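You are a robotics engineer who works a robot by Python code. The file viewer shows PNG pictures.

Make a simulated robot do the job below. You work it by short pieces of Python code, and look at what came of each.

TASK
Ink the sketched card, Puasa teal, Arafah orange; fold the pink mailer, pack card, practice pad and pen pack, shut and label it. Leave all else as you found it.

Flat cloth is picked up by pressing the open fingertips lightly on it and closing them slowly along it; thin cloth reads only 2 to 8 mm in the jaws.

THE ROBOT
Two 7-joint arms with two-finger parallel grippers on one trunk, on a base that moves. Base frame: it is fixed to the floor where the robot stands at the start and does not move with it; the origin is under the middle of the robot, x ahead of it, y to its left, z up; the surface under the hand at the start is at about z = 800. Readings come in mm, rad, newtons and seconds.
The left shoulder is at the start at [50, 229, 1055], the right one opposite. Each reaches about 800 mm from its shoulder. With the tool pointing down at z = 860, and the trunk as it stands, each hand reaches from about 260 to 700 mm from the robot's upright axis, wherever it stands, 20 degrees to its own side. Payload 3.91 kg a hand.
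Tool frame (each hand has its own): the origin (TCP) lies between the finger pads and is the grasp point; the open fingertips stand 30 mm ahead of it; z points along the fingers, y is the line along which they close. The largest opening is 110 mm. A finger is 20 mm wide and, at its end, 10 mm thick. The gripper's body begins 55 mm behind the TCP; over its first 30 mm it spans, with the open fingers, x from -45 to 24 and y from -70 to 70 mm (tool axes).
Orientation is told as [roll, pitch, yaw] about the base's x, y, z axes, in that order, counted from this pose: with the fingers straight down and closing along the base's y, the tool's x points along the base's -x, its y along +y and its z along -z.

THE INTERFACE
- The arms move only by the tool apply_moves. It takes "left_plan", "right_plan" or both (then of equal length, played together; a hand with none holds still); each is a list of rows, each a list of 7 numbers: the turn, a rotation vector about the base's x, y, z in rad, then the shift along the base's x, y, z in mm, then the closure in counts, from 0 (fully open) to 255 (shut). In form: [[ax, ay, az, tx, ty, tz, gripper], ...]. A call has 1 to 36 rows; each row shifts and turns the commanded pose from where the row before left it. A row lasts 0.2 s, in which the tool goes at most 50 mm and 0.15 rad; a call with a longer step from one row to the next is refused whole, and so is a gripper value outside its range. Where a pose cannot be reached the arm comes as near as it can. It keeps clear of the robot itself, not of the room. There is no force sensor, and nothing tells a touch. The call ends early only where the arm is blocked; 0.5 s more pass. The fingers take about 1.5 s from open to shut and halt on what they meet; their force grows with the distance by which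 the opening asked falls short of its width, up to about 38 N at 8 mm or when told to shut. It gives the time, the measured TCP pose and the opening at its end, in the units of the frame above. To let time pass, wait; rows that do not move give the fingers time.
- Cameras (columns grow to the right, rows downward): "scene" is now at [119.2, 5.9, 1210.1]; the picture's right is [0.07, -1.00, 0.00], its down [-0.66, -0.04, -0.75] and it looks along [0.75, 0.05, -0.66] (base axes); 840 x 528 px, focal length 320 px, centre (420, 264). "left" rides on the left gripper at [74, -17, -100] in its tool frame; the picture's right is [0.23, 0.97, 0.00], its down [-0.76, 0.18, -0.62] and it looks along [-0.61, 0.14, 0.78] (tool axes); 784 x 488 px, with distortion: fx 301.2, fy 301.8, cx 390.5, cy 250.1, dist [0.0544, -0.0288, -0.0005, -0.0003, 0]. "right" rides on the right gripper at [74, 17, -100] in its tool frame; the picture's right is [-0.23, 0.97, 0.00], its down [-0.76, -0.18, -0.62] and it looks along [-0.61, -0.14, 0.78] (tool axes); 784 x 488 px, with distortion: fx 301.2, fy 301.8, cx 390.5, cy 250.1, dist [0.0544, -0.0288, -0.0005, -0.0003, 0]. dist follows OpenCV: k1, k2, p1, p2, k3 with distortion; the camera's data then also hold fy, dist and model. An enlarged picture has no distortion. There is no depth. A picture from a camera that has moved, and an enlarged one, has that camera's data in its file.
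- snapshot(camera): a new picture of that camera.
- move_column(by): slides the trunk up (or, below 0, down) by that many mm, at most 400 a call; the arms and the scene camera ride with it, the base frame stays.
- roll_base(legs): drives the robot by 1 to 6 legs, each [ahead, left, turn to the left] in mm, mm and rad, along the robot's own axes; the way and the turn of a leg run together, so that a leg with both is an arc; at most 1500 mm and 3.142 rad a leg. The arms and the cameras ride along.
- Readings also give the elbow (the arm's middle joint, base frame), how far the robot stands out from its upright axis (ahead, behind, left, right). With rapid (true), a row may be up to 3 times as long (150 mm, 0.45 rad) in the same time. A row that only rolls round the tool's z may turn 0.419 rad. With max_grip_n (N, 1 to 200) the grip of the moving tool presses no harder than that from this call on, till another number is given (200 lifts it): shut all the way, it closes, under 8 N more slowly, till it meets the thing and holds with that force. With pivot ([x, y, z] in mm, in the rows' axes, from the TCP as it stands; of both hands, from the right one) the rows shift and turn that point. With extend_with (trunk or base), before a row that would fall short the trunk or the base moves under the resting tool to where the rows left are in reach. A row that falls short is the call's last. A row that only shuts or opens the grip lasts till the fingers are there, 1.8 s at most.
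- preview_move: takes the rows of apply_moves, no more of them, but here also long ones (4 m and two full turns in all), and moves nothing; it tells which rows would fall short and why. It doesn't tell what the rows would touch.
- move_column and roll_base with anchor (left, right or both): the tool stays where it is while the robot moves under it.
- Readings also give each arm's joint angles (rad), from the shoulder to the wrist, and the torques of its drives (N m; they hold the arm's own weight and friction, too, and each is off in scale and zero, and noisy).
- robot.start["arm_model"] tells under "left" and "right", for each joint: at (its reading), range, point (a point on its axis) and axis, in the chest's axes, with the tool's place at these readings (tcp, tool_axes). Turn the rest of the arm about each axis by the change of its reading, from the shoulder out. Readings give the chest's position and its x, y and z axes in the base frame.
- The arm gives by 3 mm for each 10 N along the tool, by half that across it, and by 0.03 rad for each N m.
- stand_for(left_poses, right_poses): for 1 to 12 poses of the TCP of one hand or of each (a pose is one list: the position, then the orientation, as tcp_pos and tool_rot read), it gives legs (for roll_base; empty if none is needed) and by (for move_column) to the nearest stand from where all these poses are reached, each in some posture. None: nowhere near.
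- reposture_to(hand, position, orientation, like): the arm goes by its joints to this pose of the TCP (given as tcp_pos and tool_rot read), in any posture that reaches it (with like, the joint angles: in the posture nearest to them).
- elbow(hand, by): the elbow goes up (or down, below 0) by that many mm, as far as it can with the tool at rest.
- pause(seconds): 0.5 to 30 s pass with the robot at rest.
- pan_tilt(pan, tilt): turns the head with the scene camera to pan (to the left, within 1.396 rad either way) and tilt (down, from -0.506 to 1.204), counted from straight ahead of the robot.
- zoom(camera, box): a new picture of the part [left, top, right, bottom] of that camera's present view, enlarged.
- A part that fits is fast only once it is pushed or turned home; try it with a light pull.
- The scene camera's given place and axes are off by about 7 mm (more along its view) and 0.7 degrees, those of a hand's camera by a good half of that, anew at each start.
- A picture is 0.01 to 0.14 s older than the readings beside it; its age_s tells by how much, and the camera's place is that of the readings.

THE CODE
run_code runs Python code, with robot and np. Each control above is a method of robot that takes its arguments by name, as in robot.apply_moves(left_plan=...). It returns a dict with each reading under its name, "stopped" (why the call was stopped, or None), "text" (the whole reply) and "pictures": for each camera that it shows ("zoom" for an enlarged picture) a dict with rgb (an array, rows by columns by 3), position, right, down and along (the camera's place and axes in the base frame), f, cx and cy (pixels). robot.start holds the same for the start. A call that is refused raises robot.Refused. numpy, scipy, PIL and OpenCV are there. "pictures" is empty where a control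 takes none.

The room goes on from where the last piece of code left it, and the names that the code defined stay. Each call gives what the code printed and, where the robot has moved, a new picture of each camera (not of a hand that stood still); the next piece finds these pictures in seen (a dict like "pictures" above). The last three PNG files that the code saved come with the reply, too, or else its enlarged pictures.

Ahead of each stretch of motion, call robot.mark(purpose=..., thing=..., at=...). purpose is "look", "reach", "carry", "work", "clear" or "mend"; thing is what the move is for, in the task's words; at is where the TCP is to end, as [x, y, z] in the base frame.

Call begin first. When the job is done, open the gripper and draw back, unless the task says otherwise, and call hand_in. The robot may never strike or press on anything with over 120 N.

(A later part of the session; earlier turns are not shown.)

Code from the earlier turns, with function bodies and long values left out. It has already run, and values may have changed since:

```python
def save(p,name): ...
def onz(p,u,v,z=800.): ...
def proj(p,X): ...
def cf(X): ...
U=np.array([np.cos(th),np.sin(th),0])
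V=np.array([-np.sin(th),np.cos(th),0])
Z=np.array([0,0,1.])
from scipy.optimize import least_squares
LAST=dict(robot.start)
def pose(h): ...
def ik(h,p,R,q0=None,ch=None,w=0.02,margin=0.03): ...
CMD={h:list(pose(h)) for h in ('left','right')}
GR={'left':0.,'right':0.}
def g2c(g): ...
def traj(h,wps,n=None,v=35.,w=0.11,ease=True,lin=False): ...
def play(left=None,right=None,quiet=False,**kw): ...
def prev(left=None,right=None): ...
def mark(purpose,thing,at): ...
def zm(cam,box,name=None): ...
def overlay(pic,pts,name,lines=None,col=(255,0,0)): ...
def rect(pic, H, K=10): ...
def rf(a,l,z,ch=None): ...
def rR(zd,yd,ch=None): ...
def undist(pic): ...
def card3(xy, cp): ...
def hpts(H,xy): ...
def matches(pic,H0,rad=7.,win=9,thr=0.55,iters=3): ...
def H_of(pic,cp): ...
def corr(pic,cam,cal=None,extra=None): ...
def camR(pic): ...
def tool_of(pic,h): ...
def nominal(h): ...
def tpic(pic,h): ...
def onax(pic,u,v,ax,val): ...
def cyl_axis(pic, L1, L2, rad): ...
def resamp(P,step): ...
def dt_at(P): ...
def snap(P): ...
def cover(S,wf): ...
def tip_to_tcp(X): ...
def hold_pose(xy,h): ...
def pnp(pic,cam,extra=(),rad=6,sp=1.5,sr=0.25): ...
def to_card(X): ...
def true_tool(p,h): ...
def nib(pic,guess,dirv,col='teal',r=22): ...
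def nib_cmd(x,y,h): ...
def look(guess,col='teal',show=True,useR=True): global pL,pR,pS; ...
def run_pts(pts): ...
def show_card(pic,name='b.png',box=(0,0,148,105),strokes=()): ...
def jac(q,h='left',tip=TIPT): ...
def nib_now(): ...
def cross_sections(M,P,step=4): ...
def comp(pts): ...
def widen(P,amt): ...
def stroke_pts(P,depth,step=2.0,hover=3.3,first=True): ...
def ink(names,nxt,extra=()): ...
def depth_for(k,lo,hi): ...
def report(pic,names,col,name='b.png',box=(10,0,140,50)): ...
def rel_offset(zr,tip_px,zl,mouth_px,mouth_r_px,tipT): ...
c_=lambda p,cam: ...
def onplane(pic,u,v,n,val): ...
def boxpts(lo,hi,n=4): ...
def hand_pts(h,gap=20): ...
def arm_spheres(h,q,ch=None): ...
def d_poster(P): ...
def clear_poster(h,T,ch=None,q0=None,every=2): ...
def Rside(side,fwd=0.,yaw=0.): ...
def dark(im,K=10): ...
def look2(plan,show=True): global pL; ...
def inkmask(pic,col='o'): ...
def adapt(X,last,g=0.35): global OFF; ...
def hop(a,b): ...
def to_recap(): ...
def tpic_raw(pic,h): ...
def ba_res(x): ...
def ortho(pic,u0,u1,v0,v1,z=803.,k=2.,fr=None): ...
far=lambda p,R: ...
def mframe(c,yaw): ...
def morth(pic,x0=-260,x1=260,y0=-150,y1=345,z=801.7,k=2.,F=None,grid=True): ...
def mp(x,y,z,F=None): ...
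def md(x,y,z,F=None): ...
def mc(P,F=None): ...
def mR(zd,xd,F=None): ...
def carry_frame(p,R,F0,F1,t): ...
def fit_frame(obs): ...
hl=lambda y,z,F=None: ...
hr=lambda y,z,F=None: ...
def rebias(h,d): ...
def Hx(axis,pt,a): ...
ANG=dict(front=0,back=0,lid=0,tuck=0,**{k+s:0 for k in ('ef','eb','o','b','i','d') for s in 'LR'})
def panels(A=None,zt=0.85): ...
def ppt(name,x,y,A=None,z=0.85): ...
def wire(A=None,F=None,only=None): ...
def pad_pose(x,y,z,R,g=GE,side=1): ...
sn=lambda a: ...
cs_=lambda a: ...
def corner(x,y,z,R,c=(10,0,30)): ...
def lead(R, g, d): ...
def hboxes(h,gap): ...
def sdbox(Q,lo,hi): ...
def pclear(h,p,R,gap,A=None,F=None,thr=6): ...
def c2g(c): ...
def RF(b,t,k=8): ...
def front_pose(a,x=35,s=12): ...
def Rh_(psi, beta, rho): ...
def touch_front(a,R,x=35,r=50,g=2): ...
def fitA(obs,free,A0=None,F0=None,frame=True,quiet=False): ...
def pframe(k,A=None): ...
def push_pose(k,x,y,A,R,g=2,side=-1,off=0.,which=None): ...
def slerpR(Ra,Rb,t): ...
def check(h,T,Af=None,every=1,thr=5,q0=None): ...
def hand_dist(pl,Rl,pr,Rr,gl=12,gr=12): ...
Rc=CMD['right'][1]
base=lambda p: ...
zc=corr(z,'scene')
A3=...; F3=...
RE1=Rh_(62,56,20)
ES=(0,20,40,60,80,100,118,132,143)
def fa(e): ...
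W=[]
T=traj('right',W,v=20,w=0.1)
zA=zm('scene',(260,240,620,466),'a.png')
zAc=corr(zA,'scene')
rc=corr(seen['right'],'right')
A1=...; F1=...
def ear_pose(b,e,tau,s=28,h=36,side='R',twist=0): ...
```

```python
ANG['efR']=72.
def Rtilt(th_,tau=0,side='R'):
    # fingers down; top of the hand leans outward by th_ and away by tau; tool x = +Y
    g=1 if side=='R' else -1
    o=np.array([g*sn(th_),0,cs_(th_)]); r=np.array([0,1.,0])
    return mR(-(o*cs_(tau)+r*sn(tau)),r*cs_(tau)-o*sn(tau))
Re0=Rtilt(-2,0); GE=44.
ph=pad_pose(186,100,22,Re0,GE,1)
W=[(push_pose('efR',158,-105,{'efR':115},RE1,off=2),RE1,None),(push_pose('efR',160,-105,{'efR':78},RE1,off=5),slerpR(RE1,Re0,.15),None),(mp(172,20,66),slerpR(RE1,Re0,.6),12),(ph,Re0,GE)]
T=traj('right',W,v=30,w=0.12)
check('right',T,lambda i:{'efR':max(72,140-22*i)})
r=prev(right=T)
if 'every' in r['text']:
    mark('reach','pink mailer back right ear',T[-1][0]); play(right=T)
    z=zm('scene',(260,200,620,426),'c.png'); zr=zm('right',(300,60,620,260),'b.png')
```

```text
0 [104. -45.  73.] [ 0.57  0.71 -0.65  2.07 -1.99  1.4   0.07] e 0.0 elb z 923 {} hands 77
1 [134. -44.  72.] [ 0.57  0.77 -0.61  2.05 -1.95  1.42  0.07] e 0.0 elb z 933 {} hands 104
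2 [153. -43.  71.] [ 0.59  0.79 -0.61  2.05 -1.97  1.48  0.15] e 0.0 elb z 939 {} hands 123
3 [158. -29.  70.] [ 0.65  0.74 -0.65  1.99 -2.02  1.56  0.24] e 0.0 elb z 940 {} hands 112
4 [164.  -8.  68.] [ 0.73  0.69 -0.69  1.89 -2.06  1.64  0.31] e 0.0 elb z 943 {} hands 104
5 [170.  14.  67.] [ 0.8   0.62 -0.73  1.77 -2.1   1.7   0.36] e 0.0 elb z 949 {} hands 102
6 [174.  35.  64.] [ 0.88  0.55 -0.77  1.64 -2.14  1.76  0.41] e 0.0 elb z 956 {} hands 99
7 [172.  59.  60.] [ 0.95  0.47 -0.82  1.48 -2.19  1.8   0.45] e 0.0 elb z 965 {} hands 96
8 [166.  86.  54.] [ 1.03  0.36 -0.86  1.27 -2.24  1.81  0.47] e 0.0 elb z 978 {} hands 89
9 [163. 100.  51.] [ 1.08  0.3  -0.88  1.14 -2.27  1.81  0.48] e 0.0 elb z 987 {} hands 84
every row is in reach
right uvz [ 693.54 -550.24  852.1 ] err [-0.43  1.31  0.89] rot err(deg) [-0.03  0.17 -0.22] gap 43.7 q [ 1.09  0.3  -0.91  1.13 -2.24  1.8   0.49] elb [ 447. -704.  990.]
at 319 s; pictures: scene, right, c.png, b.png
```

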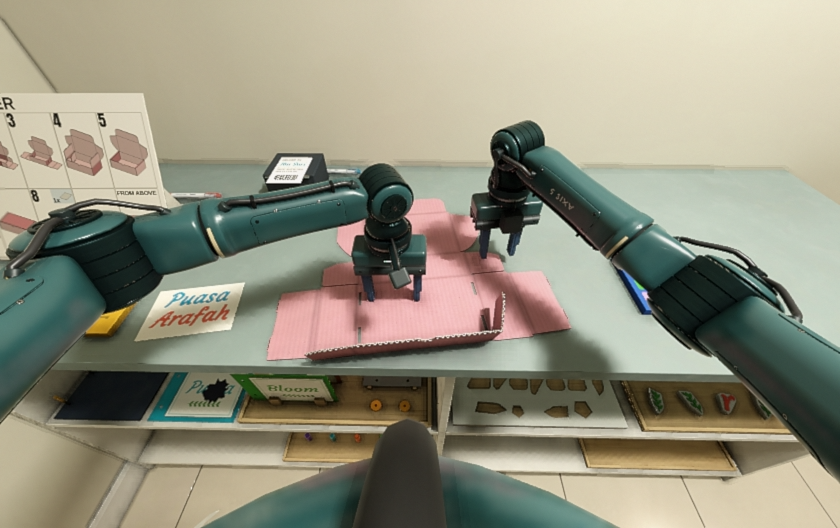

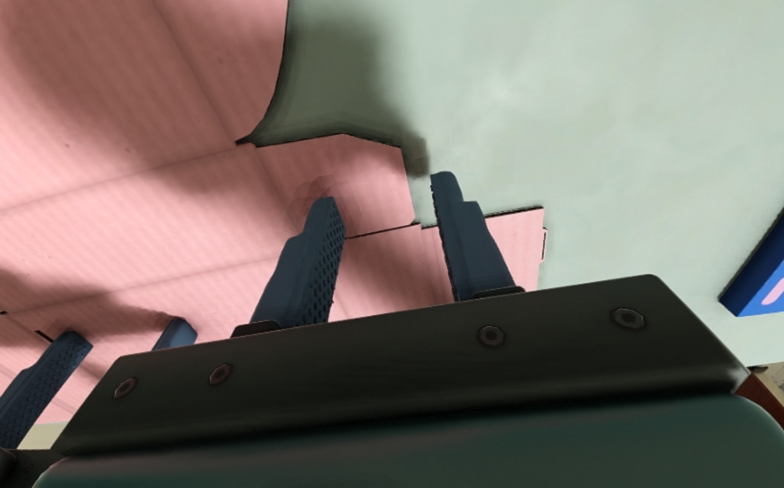

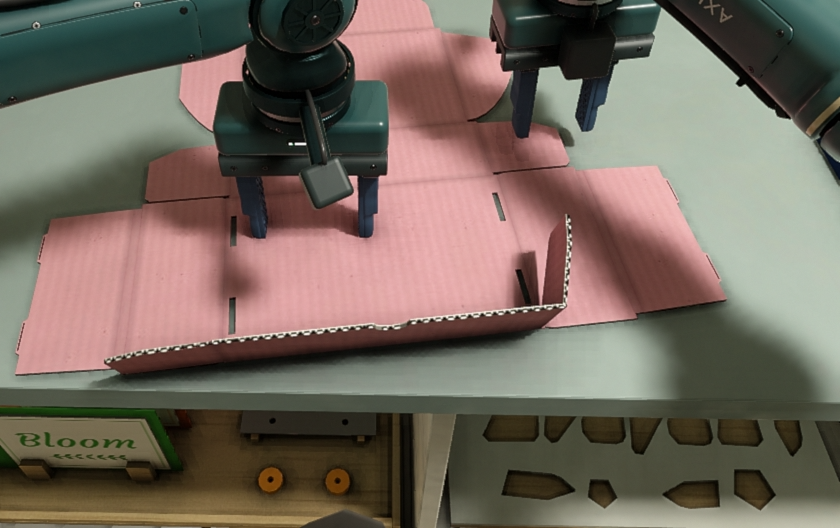

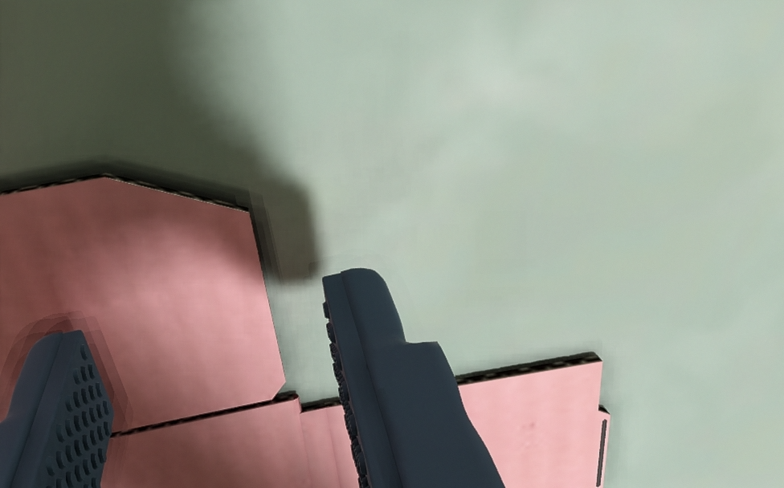

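```python
zrc=corr(zr,'right'); zc=corr(z,'scene')
for uv in [(248,211),(285,384),(104,177),(601,360),(298,397)]: print(mc(onz(zrc,*uv,801.7)).round(1))
F1,A1=fitA([(zc,(16,374),'iL',(-246.6,-66)),(zc,(725,300),'iR',(246.6,-66)),(zc,(658,166),'iR',(246.6,66)),(zc,(105,360),'efL',(-175.6,-119,.85)),(zc,(565,304),'front',(108,-136.8,.85)),(zc,(568,215),'efR',(175.6,-119,.85))],['front','efR'])
# fingertip as the camera sees it
p,R=tool_of(zr,'right'); print(mc(p),mc(pose('right')[0]),mc(CMD['right'][0]))
overlay(zrc,[p+R@np.array([sx*10,21.9+k,30]) for sx in (1,-1) for k in (0,10)],'b.png',wire(only=['ebR','iR','oR']))
```

```text
[176.  117.5   1.7]
[175.7  76.6   1.7]
[150.9 130.5   1.7]
[246.5  64.7   1.7]
[177.9  72.3   1.7]
centre [ 572.7 -403.8] yaw 7.53 {'front': np.float64(70.9), 'efR': np.float64(72.1)} res [-1.8  0.1  2.7 -0.7 -0.9 -0.5 -1.6 -1.1  1.5  0.7  0.2 -1. ]
[162.91  99.91  51.55] [161.61  99.75  52.1 ] [162.97 100.    51.21]
at 319 s; pictures: b.png
```

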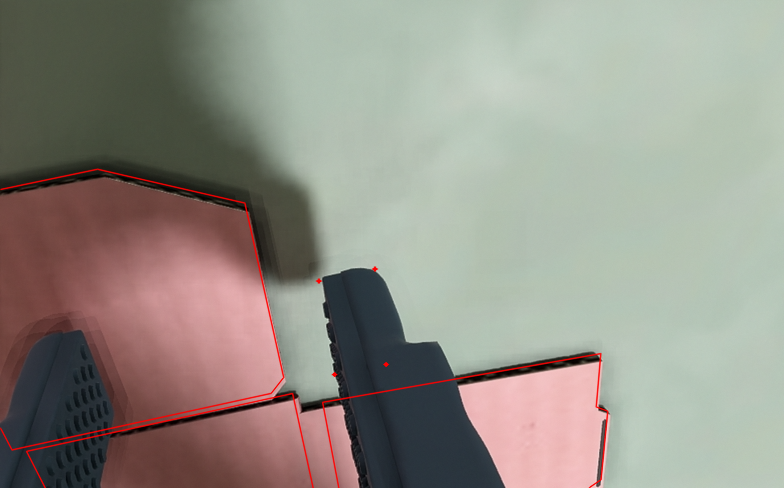

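```python
GE=80.
def ear_edge(e,th_,dl,g=GE,y=98,tau=0,dz=-0.5):
    R=Rtilt(th_,tau); return pad_pose(108+(67.8-dl)*cs_(e),y,0.85+(67.8-dl)*sn(e)+dz,R,g,1),R
R0_=Rtilt(2.3)
T=traj('right',[(pad_pose(184,98,8,R0_,GE,1),R0_,GE)],n=3)
T=[(p,R,g2c(GE)) for p,R,g in T]
mark('reach','pink mailer back right ear',pad_pose(176,98,0,R0_,GE,1)); play(right=T)
if abs(LAST['right_finger_gap']-GE)<2:
    W=[(pad_pose(181.5,98,-3.5,R0_,GE,1),R0_),(pad_pose(178,98,-4,R0_,GE,1),R0_),(pad_pose(174,98,-4,R0_,GE,1),R0_),(pad_pose(172.3,98,-3.5,R0_,GE,1),R0_),(pad_pose(172,98,-0.5,R0_,GE,1),R0_)]
    for e,t_,dl in [(3,2.3,4.0),(8,2.3,4.3),(14,3,4.6),(21,5,5),(29,8,5.6),(37,11,6.5),(45,14,8),(53,16,10),(58,17,12)]: W.append(ear_edge(e,t_,dl))
    T=[(p,R,g2c(GE)) for p,R in W]
    mark('work','pink mailer back right ear',T[-1][0]); play(right=T)
    z=zm('scene',(360,180,620,343),'c.png')
```

```text
right uvz [ 690.54 -533.77  839.7 ] err [0.93 0.47 0.12] rot err(deg) [0.1  0.07 0.01] gap 79.4 q [ 1.05  0.28 -0.86  1.13 -2.23  1.77  0.48] elb [ 441. -697.  978.]
right uvz [ 685.95 -497.49  888.8 ] err [ 1.31 -0.06  0.74] rot err(deg) [0.04 0.29 0.01] gap 79.5 q [ 1.06  0.26 -0.73  1.16 -2.06  1.78  0.51] elb [ 445. -692.  983.]
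at 323 s; pictures: scene, right, c.png
```

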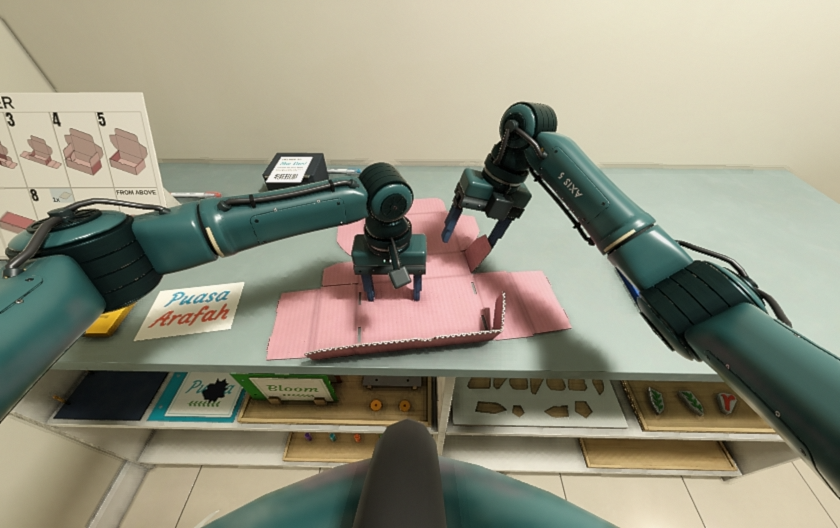

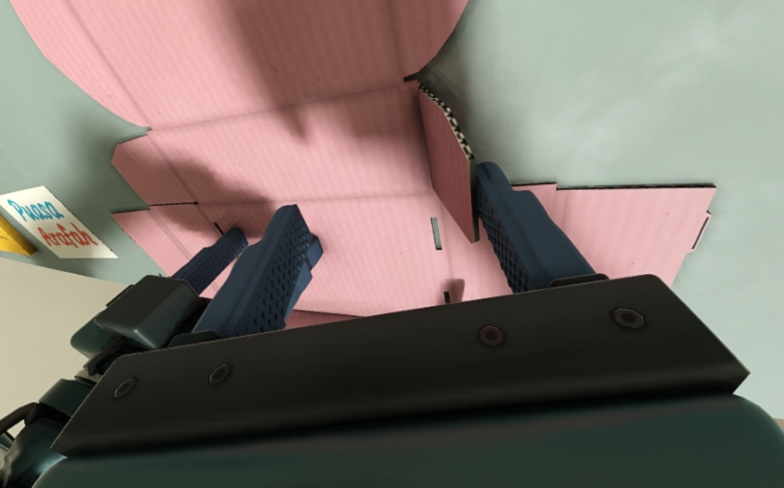

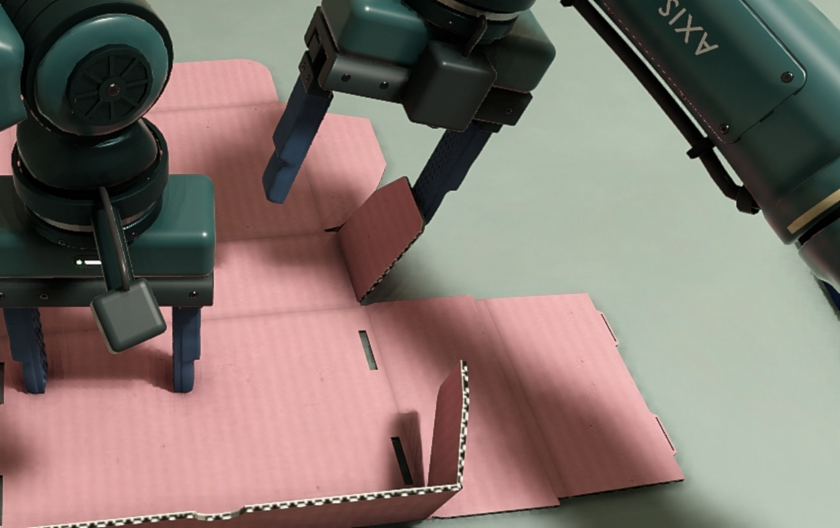

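```python
zc=corr(z,'scene'); rc=corr(seen['right'],'right')
F1,A1=fitA([(zc,(683,480),'iR',(246.6,-66)),(zc,(588,293),'iR',(246.6,66)),(zc,(367,350),'floor',(104.7,38)),(zc,(407,177),'ebR',(175.6,119)),(zc,(424,222),'ebR',(175.6,78)),(rc,(716,187),'iR',(246.6,66)),(rc,(436,233),'floor',(104.7,38)),(rc,(112,213),'iL',(-246.6,66)),(rc,(471,159),'ebR',(175.6,119))],['ebR'],{'ebR':60})
print(pclear('right',*pose('right'),79.5,A1,F1))
MF=F1; E0=A1['ebR']; TAU=8; S0_=19; H0=37
MF_T=mframe((556,-414),0.)
BE=[(0,E0),(15,50),(35,35),(60,18),(85,2),(100,-8),(120,-20),(134,-26),(144,-28)]
def lift_of(b): return np.interp(b,[0,35,70,125,144],[0.5,2,8,8,4])
def back_pose(b,e):
    lf=lift_of(b); p,R_=ear_pose(b+np.degrees(lf/144),e,TAU,s=S0_,h=H0); p=p+Z*lf
    return carry_frame(p,R_,MF,MF_T,float(np.interp(b,[0,45],[0,1])))
q=np.array(LAST['right_joint angles'])
for b,e in BE:
    p,R_=back_pose(b,e); q,er,_,pts=ik('right',p,R_,q)
    print(b,e,cf(p).round(),q.round(2),round(er,1),'elb',cf(pts[3]).round(),'wr',cf(pts[5]).round(),{k:v for k,v in pclear('right',p,R_,2,{'back':b,'ebR':e},F=MF_T if b>40 else MF,thr=12).items() if not (k.startswith('f') and k.endswith('ebR'))})
```

```text
centre [ 572.8 -403. ] yaw 7.38 {'ebR': np.float64(61.0)} res [ 1.3 -1.2 -1.1  0.1  0.3 -1.1 -0.6 -2.2  1.2 -0.2 -1.4  0.7  0.2  0.9 -0.9  0.1  0.4  0.9]
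{'f+:ebR': -0.8}
0 60.95039796487484 [ 702. -519.  844.] [ 1.08  0.21 -0.65  0.78 -1.94  1.73  0.2 ] 0.0 elb [ 449. -681.  988.] wr [ 739. -606. 1009.] {'f+:table': 11.6}
15 50 [ 680. -537.  849.] [ 0.81  0.39 -0.48  1.22 -1.86  1.58  0.17] 0.0 elb [ 395. -737.  930.] wr [ 678. -658.  995.] {}
35 35 [ 653. -557.  850.] [ 0.52  0.48 -0.28  1.46 -1.69  1.36 -0.16] 0.0 elb [ 328. -768.  886.] wr [ 616. -712.  953.] {}
60 18 [ 634. -568.  851.] [ 0.38  0.44 -0.13  1.42 -1.43  1.34 -0.84] 0.0 elb [ 296. -761.  863.] wr [ 594. -747.  901.] {}
85 2 [ 628. -571.  850.] [ 0.47  0.39 -0.11  1.2  -1.32  1.57 -1.45] 0.0 elb [ 322. -745.  870.] wr [ 622. -759.  877.] {'bump:iR': 11.0, 'bump:table': 12.0}
100 -8 [ 625. -570.  850.] [ 0.56  0.38 -0.15  1.08 -1.33  1.71 -1.77] 0.0 elb [ 344. -741.  884.] wr [ 645. -757.  882.] {'bump:iR': 9.8, 'bump:table': 11.5}
120 -20 [ 619. -568.  852.] [ 0.63  0.39 -0.22  1.09 -1.41  1.78 -2.1 ] 0.0 elb [ 358. -744.  896.] wr [ 659. -745.  910.] {}
134 -26 [ 613. -566.  851.] [ 0.61  0.42 -0.25  1.2  -1.48  1.76 -2.26] 0.0 elb [ 352. -751.  895.] wr [ 651. -735.  929.] {}
144 -28 [ 607. -565.  847.] [ 0.56  0.44 -0.24  1.31 -1.52  1.71 -2.36] 0.0 elb [ 339. -758.  888.] wr [ 635. -731.  935.] {}
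at 323 s; pictures: none, as the robot has not moved
```

```python
p1,R1_=ear_pose(0,E0,TAU,s=44,h=H0-4); p1=p1-R1_[:,1]*4
p2,R2_=ear_pose(0,E0,TAU,s=S0_,h=H0); p2=p2+Z*0.3
T1=traj('right',[(p1,R1_,12)],n=5,ease=False)
gs=[g2c(g) for g in (55,40,26,14,12)]
T1=[(p,R,g) for (p,R,_),g in zip(T1,gs)]
T2=[(p1+(p2-p1)*t,R2_,g2c(12)) for t in (0.15,0.55,0.9,1)]
check('right',T1+T2,lambda i:{'ebR':E0})
r=prev(right=T1+T2)
if 'every' in r['text']:
    mark('reach','pink mailer back right ear',p2); play(right=T1+T2)
    zr=zm('right',(250,60,570,260),'b.png'); z=zm('scene',(360,180,620,343),'c.png')
```

```text
0 [114. 101.  84.] [ 1.06  0.27 -0.71  1.12 -2.03  1.77  0.47] e 0.0 elb z 982 {'f+:ebR': -5.8} hands 65
1 [121. 103.  80.] [ 1.06  0.27 -0.69  1.06 -2.    1.77  0.41] e 0.0 elb z 983 {'f+:ebR': -5.7} hands 75
2 [127. 105.  76.] [ 1.07  0.26 -0.67  1.   -1.97  1.77  0.36] e 0.0 elb z 985 {'f+:ebR': -5.8} hands 85
3 [134. 107.  71.] [ 1.08  0.26 -0.66  0.92 -1.94  1.78  0.3 ] e 0.0 elb z 988 {'f+:ebR': -5.2, 'f+b:ebR': 3.2} hands 95
4 [140. 109.  67.] [ 1.09  0.25 -0.65  0.84 -1.92  1.78  0.24] e 0.0 elb z 992 {'f+:ebR': 1.1, 'f+b:ebR': 2.5} hands 106
5 [139. 110.  64.] [ 1.09  0.24 -0.65  0.83 -1.92  1.78  0.24] e 0.0 elb z 992 {'f+:ebR': 1.7, 'f+b:ebR': 1.7} hands 104
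6 [136. 111.  54.] [ 1.09  0.23 -0.65  0.8  -1.93  1.75  0.22] e 0.0 elb z 990 {'f+:ebR': 3.3, 'f+b:ebR': 3.3} hands 101
7 [133. 113.  46.] [ 1.09  0.22 -0.66  0.78 -1.94  1.74  0.21] e 0.0 elb z 989 {'f+:ebR': 4.6, 'f+b:ebR': 4.6} hands 99
8 [132. 113.  44.] [ 1.09  0.21 -0.66  0.77 -1.94  1.73  0.2 ] e 0.0 elb z 989 {} hands 99
every row is in reach
right uvz [ 703.71 -518.61  844.9 ] err [1.8  0.42 1.17] rot err(deg) [ 0.3  -0.11  0.11] gap 12.0 q [ 1.1   0.21 -0.67  0.74 -1.92  1.72  0.19] elb [ 453. -679.  992.]
at 326 s; pictures: scene, right, b.png, c.png
```

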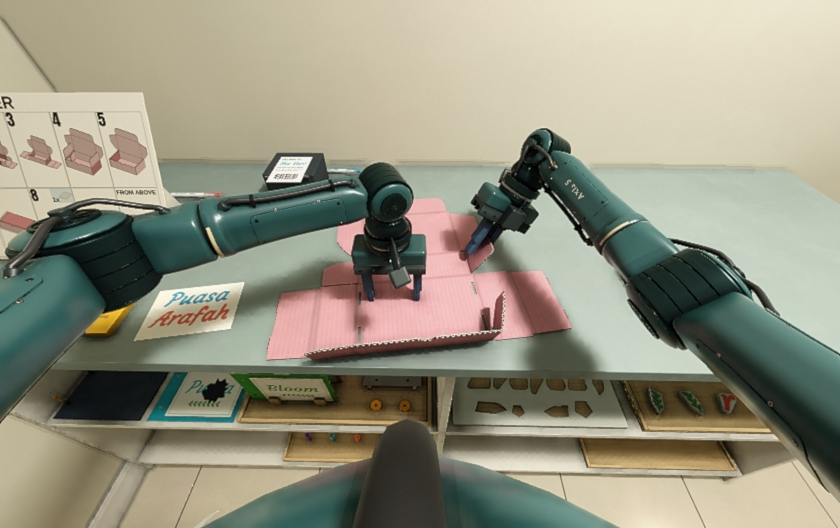

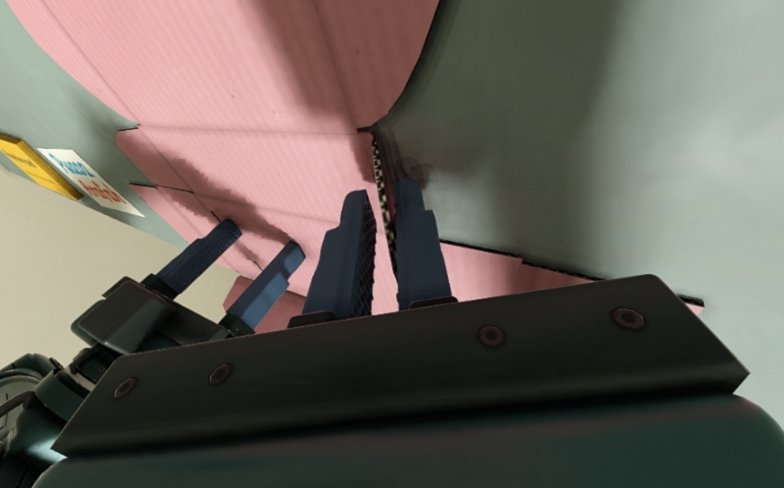

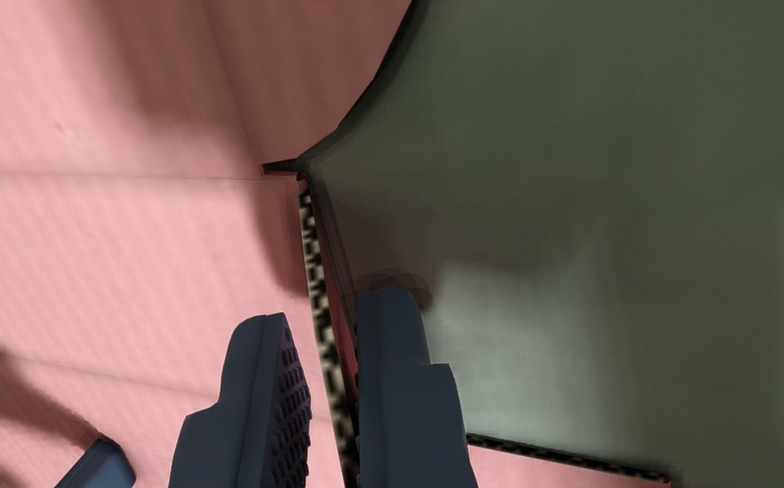

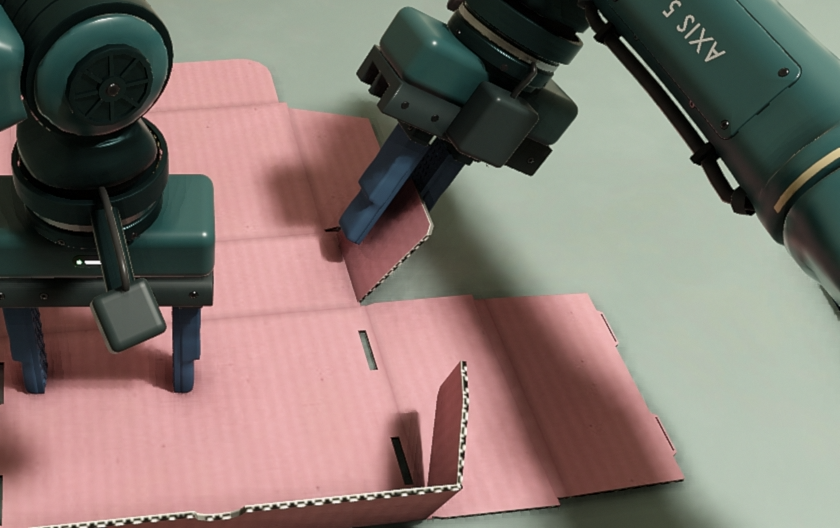

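```python
def Rlean(a,f,xd=(0,-1,0),F=None):
    # top of the hand leans to +X by a and toward the robot by f
    d=np.array([sn(a),-sn(f)*cs_(a),cs_(f)*cs_(a)]); return mR(-d,xd,F)
def lift_of(b): return np.interp(b,[0,35,70,105,130,144],[0.5,6,22,22,10,4])
BE=[(6,E0-4),(15,50),(35,35),(60,18),(85,2),(100,-8),(118,-19),(130,-25),(138,-28)]
WR=[(*back_pose(b,e),None) for b,e in BE]
RLa=Rlean(-32,18,F=MF_T)
pl=CMD['left'][0]
WL=[(pl+Z*35,None,None),(mp(-130,0,112,MF_T),slerpR(CMD['left'][1],RLa,.4),20),(mp(-245,-100,95,MF_T),RLa,2)]
TLf=traj('left',WL,v=36)
check('left',TLf,every=2)
for b in (90,110,130,146): print(b,pclear('left',*TLf[-1][:2],2,{'back':b},F=MF_T,thr=45))
TR=traj('right',WR,v=20,w=0.12); TR=[(p,R,255.) for p,R,g in TR]
print(len(TLf),len(TR))
TRp=[(CMD['right'][0],CMD['right'][1],255.)]*2+TR
prev(left=TLf,right=TRp)
```

```text
0 [-44.  30.  44.] [ 1.32  0.31 -1.49  1.47  1.33 -1.55  1.14] e 0.0 elb z 1045 {} hands 99
2 [-78.  17.  98.] [ 1.35  0.52 -1.39  1.72  1.39 -1.53  1.19] e 0.0 elb z 1060 {} hands 148
4 [-143.  -14.  112.] [ 1.27  0.85 -1.3   2.02  1.42 -1.37  1.16] e 0.0 elb z 1058 {} hands 235
6 [-202.  -51.  107.] [ 1.14  1.21 -1.25  2.23  1.48 -1.1   1.02] e 0.0 elb z 1070 {} hands 314
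8 [-247.  -86.   95.] [ 1.03  1.5  -1.3   2.33  1.61 -0.81  0.78] e 0.0 elb z 1102 {} hands 370
90 {}
110 {}
130 {}
146 {}
9 25
every row is in reach
at 326 s; pictures: scene
```

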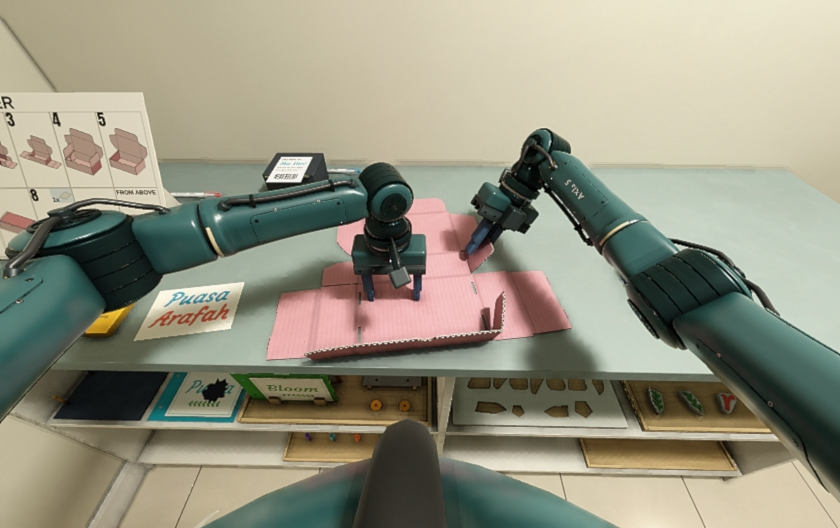

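```python
mark('work','pink mailer back wall',back_pose(85,2)[0])
play(right=[(CMD['right'][0],CMD['right'][1],255.)],max_grip_n=200)
TR=[(p,R,255.) for p,R,g in traj('right',WR[:5],v=20,w=0.12)]
TRp=[(CMD['right'][0],CMD['right'][1],255.)]*1+TR
play(left=TLf,right=TRp)
z=zm('scene',(240,120,680,397),'c.png')
```

```text
right uvz [ 703.36 -518.97  845.1 ] err [1.45 0.06 1.37] rot err(deg) [ 0.36 -0.1   0.11] gap 2.1 q [ 1.1   0.21 -0.67  0.75 -1.92  1.72  0.19] elb [ 451. -681.  992.]
left uvz [ 456.12 -168.57  894.1 ] err [ 0.12  0.43 -0.9 ] rot err(deg) [ 0.12 -0.17 -0.1 ] gap 0.2 q [ 0.97  1.51 -1.24  2.33  1.6  -0.81  0.78] elb [ 189.  135. 1103.]
right uvz [ 624.06 -569.05  864.7 ] err [0.46 1.63 0.87] rot err(deg) [0.17 0.23 0.11] gap 2.1 q [ 0.45  0.4  -0.11  1.26 -1.3   1.55 -1.5 ] elb [ 315. -750.  871.]
at 331 s; pictures: scene, right, left, c.png
```

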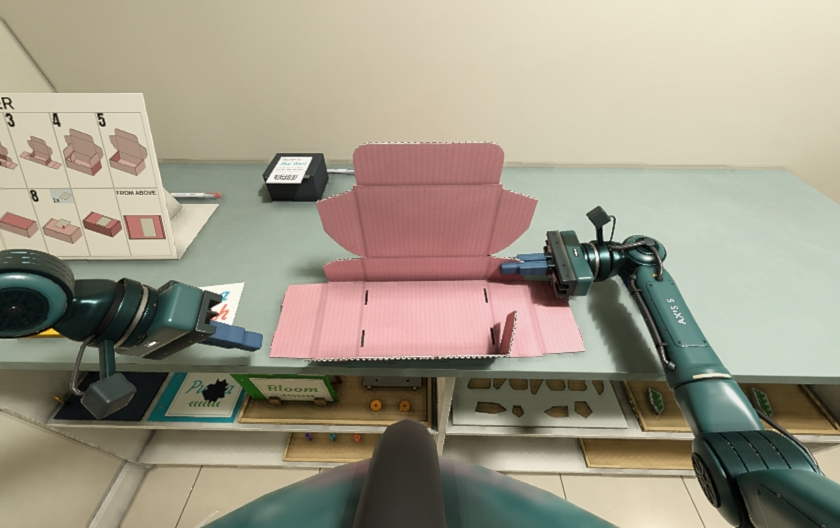

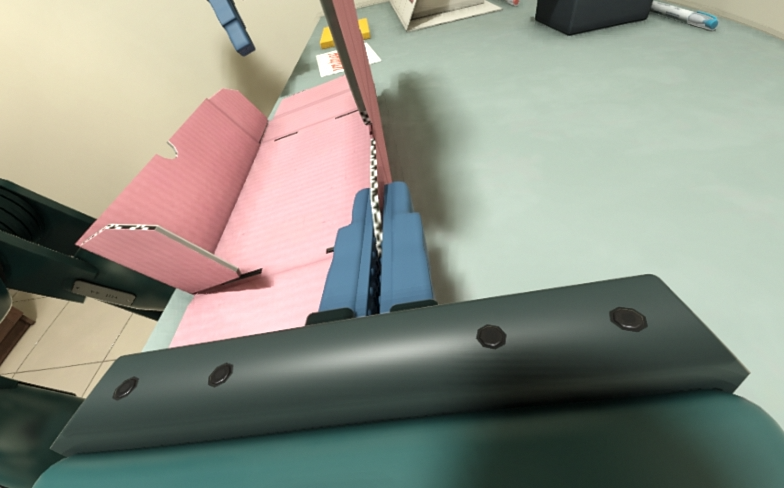

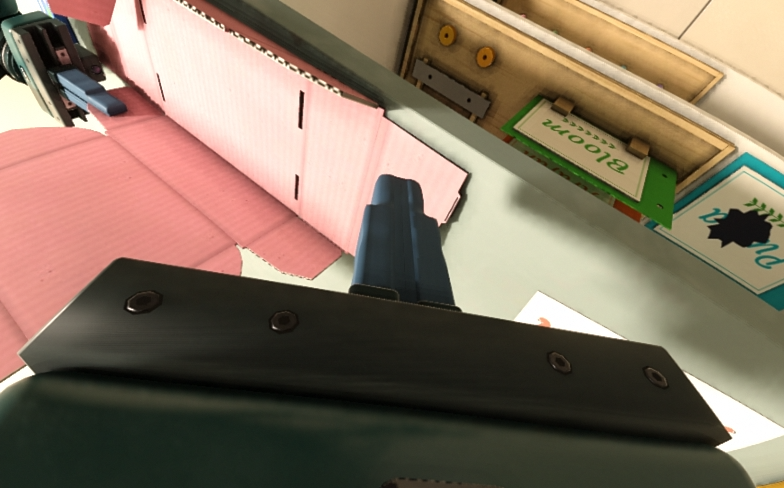

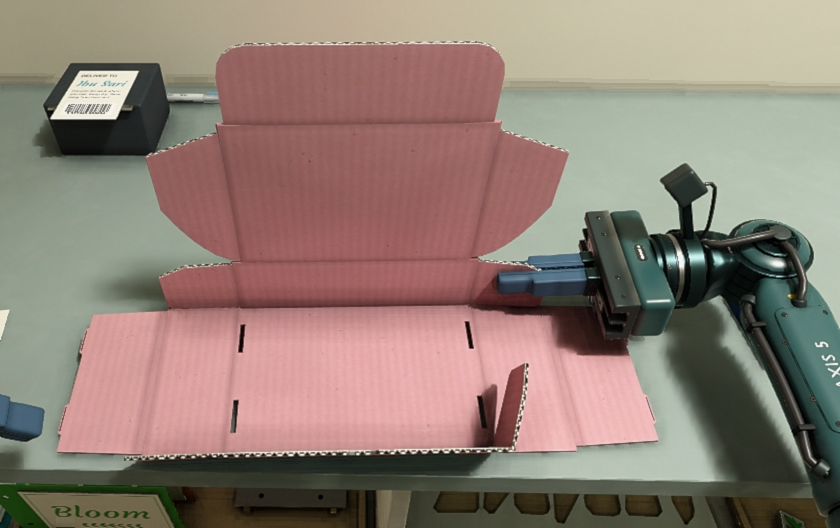

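```python
zc=corr(z,'scene'); rc=corr(seen['right'],'right'); lc=corr(seen['left'],'left')
def fitB(obs,free,A0=None,F0=None,quiet=False):
    """as fitA, with the floor's pitch about its front crease and roll free"""
    F0=F0 or MF; A0={**ANG,**(A0 or {})}
    x0=[cf(F0[0])[0],cf(F0[0])[1],np.arctan2(F0[2]@V,F0[2]@U),0,0,0]
    def f(x):
        F=mframe(x[:2],x[2]); A={**A0,**dict(zip(free,x[6:]))}; P=panels(A); G=Hx((1,0,0),(0,-72,0),x[3])@Hx((0,-1,0),(0,0,0),x[4]); G[2,3]+=x[5]
        return np.concatenate([proj(p,mp(*(G@P[k][0]@np.array([m[0],m[1],m[2] if len(m)>2 else 1.7,1]))[:3],F))[0]-uv for p,uv,k,m in obs]+[1e-3*(x[:5]-x0[:5]),[x[5]*1.]])
    s=least_squares(f,x0+[A0[k] for k in free]); x=s.x
    print('centre',x[:2].round(1),'yaw',round(np.degrees(x[2]),2),'pitch,roll,z',x[3:6].round(1),{k:round(float(a),1) for k,a in zip(free,x[6:])},'res',s.fun[:-6].round(1))
    return mframe(x[:2],x[2]),{**A0,**dict(zip(free,x[6:]))}
obs=[(zc,(57,451),'iL',(-246.6,-66)),(zc,(92,316),'iL',(-246.6,66)),(zc,(658,440),'iR',(246.6,-66)),(zc,(242,338),'floor',(-104.7,38)),(zc,(470,335),'floor',(104.7,38)),(zc,(235,416),'floor',(-104.7,-38)),
 (zc,(160,277),'ebL',(-175.6,119)),(zc,(239,262),'back',(-100.2,136.8)),(zc,(216,124),'lid',(-100.2,276.8)),(zc,(501,122),'lid',(100.2,276.8)),(zc,(568,154),'dR',(156.2,251)),(zc,(147,156),'dL',(-156.2,251)),(zc,(245,45),'tuck',(-76,336.8)),
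 (lc,(301,187),'floor',(-104.7,38)),(lc,(302,109),'floor',(-104.7,-38)),(rc,(287,136),'floor',(-104.7,-38))]
F1,A1=fitB(obs,['back','lid','tuck','oL','oR'],{'back':85},MF_T)
```

```text
centre [ 555.1 -415.5] yaw 2.21 pitch,roll,z [ 6.5 -0.3  0.4] {'back': 85.0, 'lid': 0.4, 'tuck': 1.2, 'oL': -0.1, 'oR': -0.4} res [-1.6  1.   0.5  0.1  0.   0.  -0.3  1.  -1.2  0.4 -0.3  0.2 -1.1  0.2  2.4  0.3  2.6  1.1 -0.1  0.9  0.6 -2.   0.  -0.2 -1.7 -0.3 -1.9  1.1  0.2  2.5 -0.5
  2.1]
at 331 s; pictures: none, as the robot has not moved
```

```python
WR2=[(*back_pose(b,e),None) for b,e in [(100,-8),(118,-19),(131,-25),(141,-28)]]
TR=[(p,R,255.) for p,R,g in traj('right',WR2,v=20,w=0.11)]
r=prev(right=TR)
if 'every' in r['text']:
    mark('work','pink mailer back wall',TR[-1][0]); play(right=TR)
    z=zm('scene',(240,200,680,477),'c.png')
```

```text
every row is in reach
right uvz [ 609.29 -563.68  851.9 ] err [0.49 1.32 2.76] rot err(deg) [ 0.22  0.54 -0.23] gap 2.1 q [ 0.58  0.44 -0.26  1.28 -1.51  1.72 -2.32] elb [ 345. -757.  890.]
at 334 s; pictures: scene, right, c.png
```

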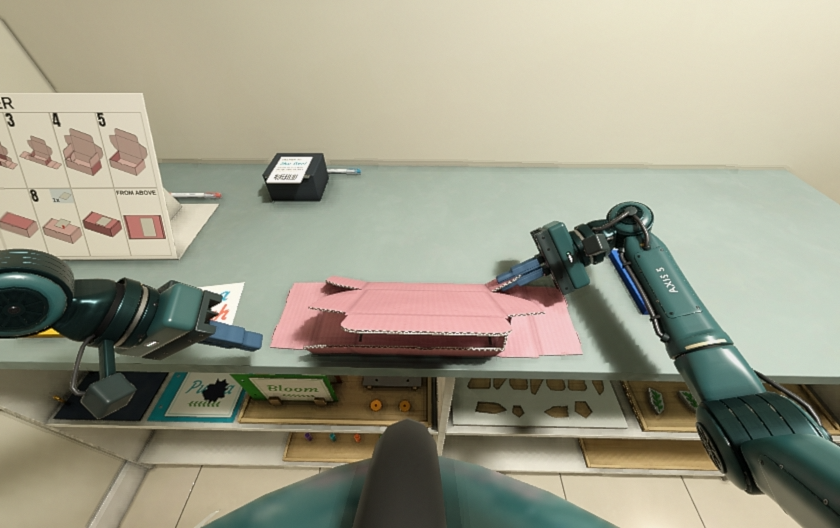

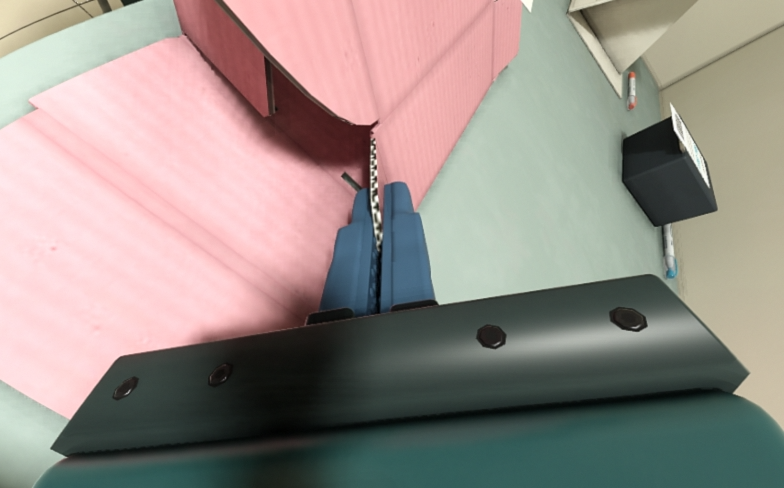

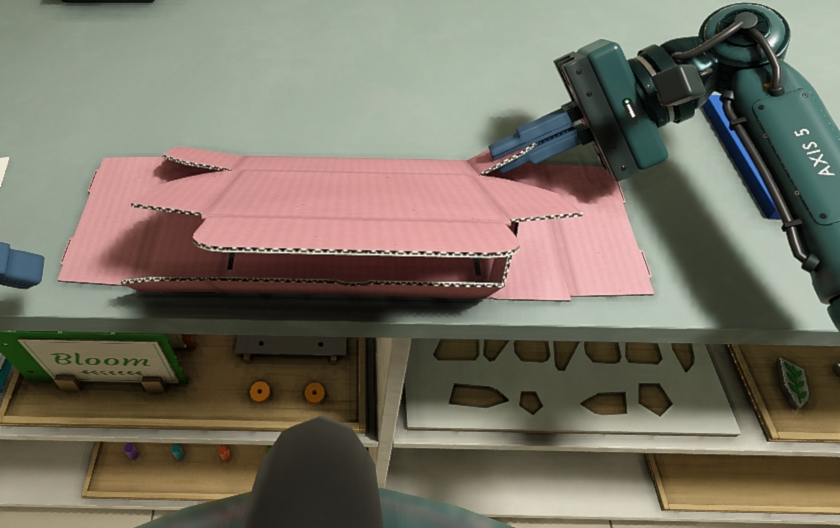

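```python
zc=corr(z,'scene'); rc=corr(seen['right'],'right'); lc=corr(robot.snapshot(camera='left')['pictures']['left'],'left'); save(lc,'l.png')
obs=[(zc,(58,280),'iL',(-246.6,-66)),(zc,(103,158),'iL',(-246.6,66)),(zc,(653,294),'iR',(246.6,-66)),(zc,(570,300),'oR',(176.8,-73.2)),
 (zc,(163,157),'ebL',(-175.6,119,0)),(zc,(232,169),'back',(-108,136.8,0)),(zc,(582,215),'dR',(156.2,251,0)),(zc,(131,206),'dL',(-156.2,251,0)),(zc,(207,247),'tuck',(-76,336.8)),(rc,(30,99),'oR',(176.8,-73.2)),(rc,(374,124),'back',(108,136.8,0))]
F1,A1=fitB(obs,['back','lid','ebL'],{'back':140},MF_T)
overlay(zc,[],'b.png',wire(A1,F1))
```

```text
centre [ 562.1 -412.8] yaw -1.06 pitch,roll,z [ 4.1  0.9 -3.1] {'back': 142.0, 'lid': -4.5, 'ebL': -6.0} res [ 1.7  0.7  1.3 -2.4  1.6  0.3 -0.   0.7 -1.  -0.1 -0.4  2.2  0.2 -2.8 -3.7 -2.3  4.3  2.4  1.5 -2.8 -0.4  1.1]
at 334 s; pictures: l.png, b.png
```

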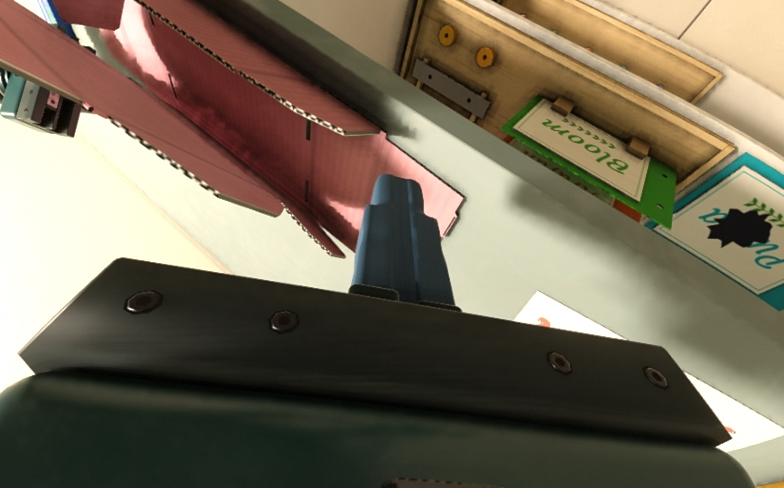

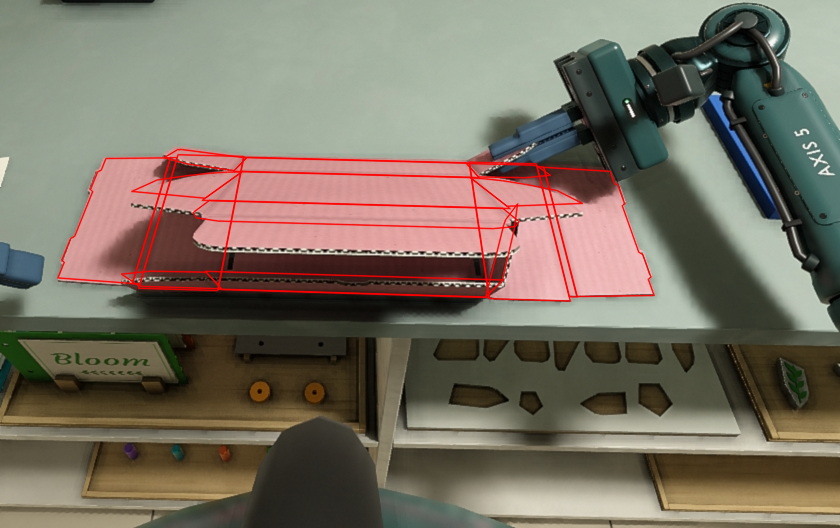

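```python
def back_pose2(b,e,lf,s=S0_):
    p,R_=ear_pose(b+np.degrees(lf/144)*0.8,e,TAU,s=s,h=H0); return carry_frame(p+Z*lf,R_,MF,MF_T,1.)
WR3=[(*back_pose2(*a),None) for a in [(128,-24,10),(108,-12,19),(90,2,18),(79,11,9),(73,16,0.5)]]
TR=[(p,R,255.) for p,R,g in traj('right',WR3,v=22,w=0.13)]
q=np.array(LAST['right_joint angles'])
for p,R_,g in TR:
    q,er,_,pts=ik('right',p,R_,q); print(cf(p).round(),'wr',cf(pts[5]).round(),'elb',cf(pts[3]).round(),{k:v for k,v in pclear('right',p,R_,2,{'back':0},F=MF_T,thr=14).items() if 'table' in k})
r=prev(right=TR)
if 'every' in r['text']:
    mark('work','pink mailer back wall',TR[-1][0]); play(right=TR)
    mark('clear','pink mailer back wall',TR[-1][0]); play(right=[(TR[-1][0],TR[-1][1],g2c(20))])
    z=zm('scene',(240,120,680,397),'c.png')
```

```text
[ 611. -565.  851.] wr [ 646. -733.  933.] elb [ 348. -755.  894.] {}
[ 615. -566.  854.] wr [ 654. -737.  927.] elb [ 355. -751.  897.] {}
[ 617. -567.  857.] wr [ 655. -742.  920.] elb [ 355. -749.  897.] {}
[ 619. -568.  860.] wr [ 652. -748.  913.] elb [ 352. -748.  893.] {}
[ 620. -569.  861.] wr [ 647. -752.  905.] elb [ 347. -747.  889.] {}
[ 621. -570.  861.] wr [ 640. -755.  898.] elb [ 339. -747.  883.] {}
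[ 621. -570.  861.] wr [ 630. -757.  893.] elb [ 330. -748.  877.] {}
[ 622. -571.  860.] wr [ 620. -759.  888.] elb [ 320. -748.  871.] {}
[ 622. -571.  859.] wr [ 610. -758.  885.] elb [ 310. -749.  866.] {}
[ 623. -570.  856.] wr [ 601. -757.  884.] elb [ 302. -751.  862.] {}
[ 625. -570.  852.] wr [ 593. -755.  883.] elb [ 294. -752.  859.] {}
[ 626. -569.  847.] wr [ 587. -752.  884.] elb [ 288. -755.  858.] {'bump:table': 10.6}
[ 627. -569.  845.] wr [ 585. -750.  885.] elb [ 286. -756.  857.] {'body:table': 13.4, 'bump:table': 8.8}
every row is in reach
right uvz [ 628.63 -568.78  847.  ] err [1.55 0.04 2.35] rot err(deg) [ 0.65 -0.11  0.01] gap 2.1 q [ 0.34  0.41 -0.09  1.41 -1.4   1.35 -1.07] elb [ 289. -753.  859.]
right uvz [ 628.5  -568.16  843.9 ] err [ 1.42  0.66 -0.75] rot err(deg) [ 0.14 -0.   -0.03] gap 19.7 q [ 0.34  0.41 -0.09  1.41 -1.41  1.35 -1.07] elb [ 292. -754.  856.]
at 338 s; pictures: scene, right, c.png
```

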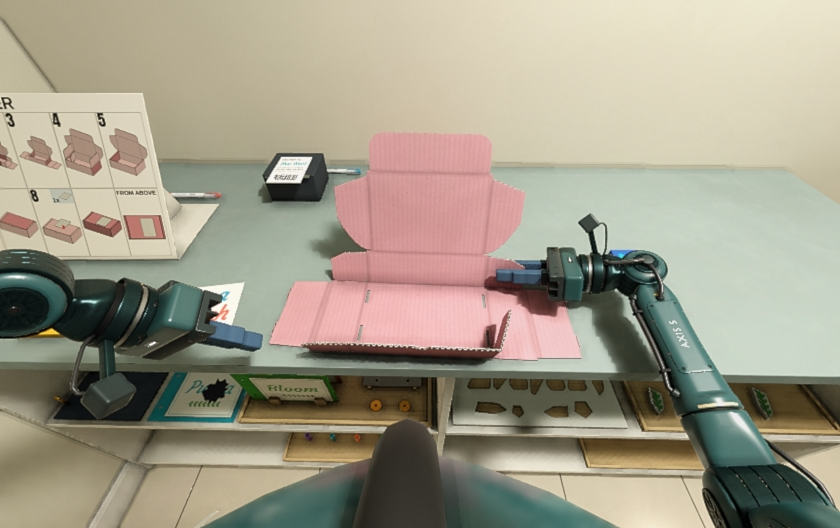

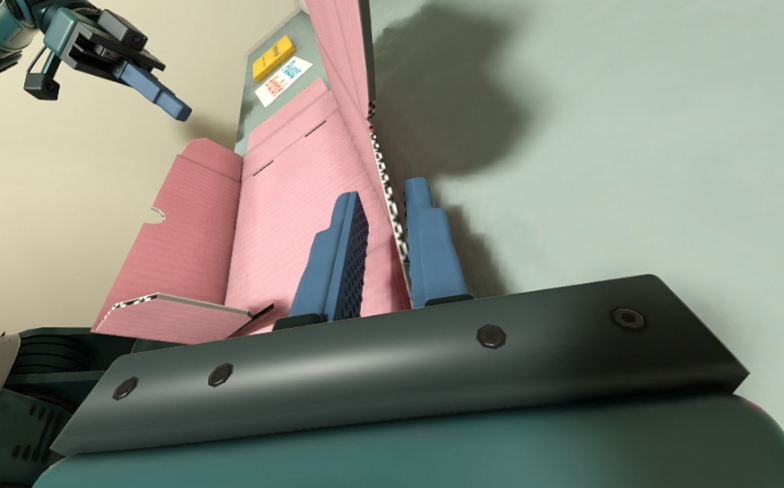

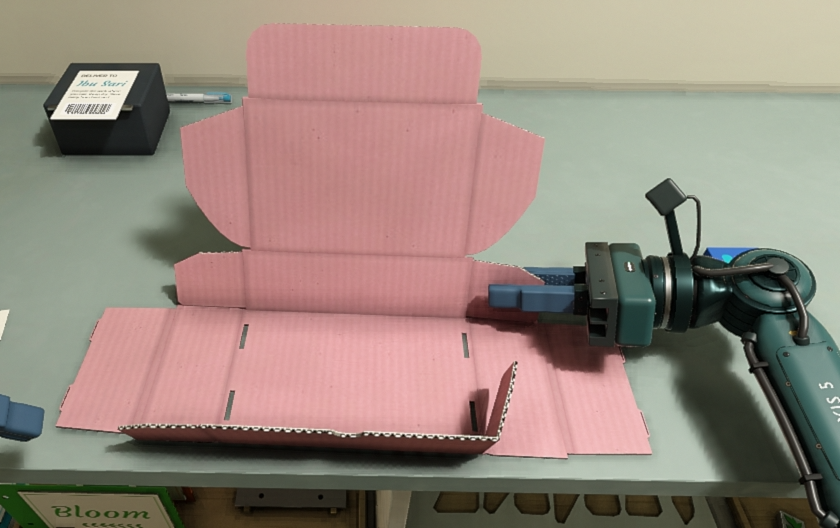

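```python
zc=corr(z,'scene'); rc=corr(seen['right'],'right'); lc=corr(robot.snapshot(camera='left')['pictures']['left'],'left')
obs=[(zc,(56,427),'iL',(-246.6,-66)),(zc,(105,309),'iL',(-246.6,66)),(zc,(651,454),'iR',(246.6,-66)),(zc,(568,458),'oR',(176.8,-73.2)),(zc,(245,336),'floor',(-104.7,38)),(zc,(465,345),'floor',(104.7,38)),(zc,(230,405),'floor',(-104.7,-38)),
 (zc,(175,264),'ebL',(-175.6,119)),(zc,(243,97),'lid',(-100.2,276.8)),(zc,(482,104),'lid',(100.2,276.8)),(zc,(545,139),'dR',(156.2,251)),(zc,(181,128),'dL',(-156.2,251)),(zc,(118,428),'efL',(-175.6,-119,.85)),(zc,(499,440),'front',(108,-136.8,.85)),(zc,(516,362),'efR',(175.6,-119,.85)),(rc,(372,128),'back',(108,136.8,.85)),(rc,(263,169),'floor',(-104.7,-38))]
F1,A1=fitA(obs,['back','lid','ebL','front','efR'],{'back':70},MF_T)
MF=F1; ANG.update(A1); ANG['ebR']=8
overlay(zc,[],'b.png',wire())
print(pclear('right',*pose('right'),19.7,thr=10))
```

```text
centre [ 560.2 -411.2] yaw -2.0 {'back': np.float64(70.0), 'lid': np.float64(0.3), 'ebL': np.float64(-2.3), 'front': np.float64(69.9), 'efR': np.float64(72.1)} res [-0.9  0.2  0.6 -0.6  2.1 -0.3  0.1  0.1 -1.3  0.3  0.6 -0.  -0.5  0.5 -0.9 -0.7 -0.4  0.5  0.5 -0.   0.5 -2.1 -1.4 -1.5 -0.8 -0.4  0.4  0.3  0.2 -0.6  0.3
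  1.2  0.9 -0.3]
{'f+:ebR': 2.3, 'f+b:ebR': 0.1, 'bump:iR': 6.3, 'bump:table': 7.9}
at 338 s; pictures: b.png
```

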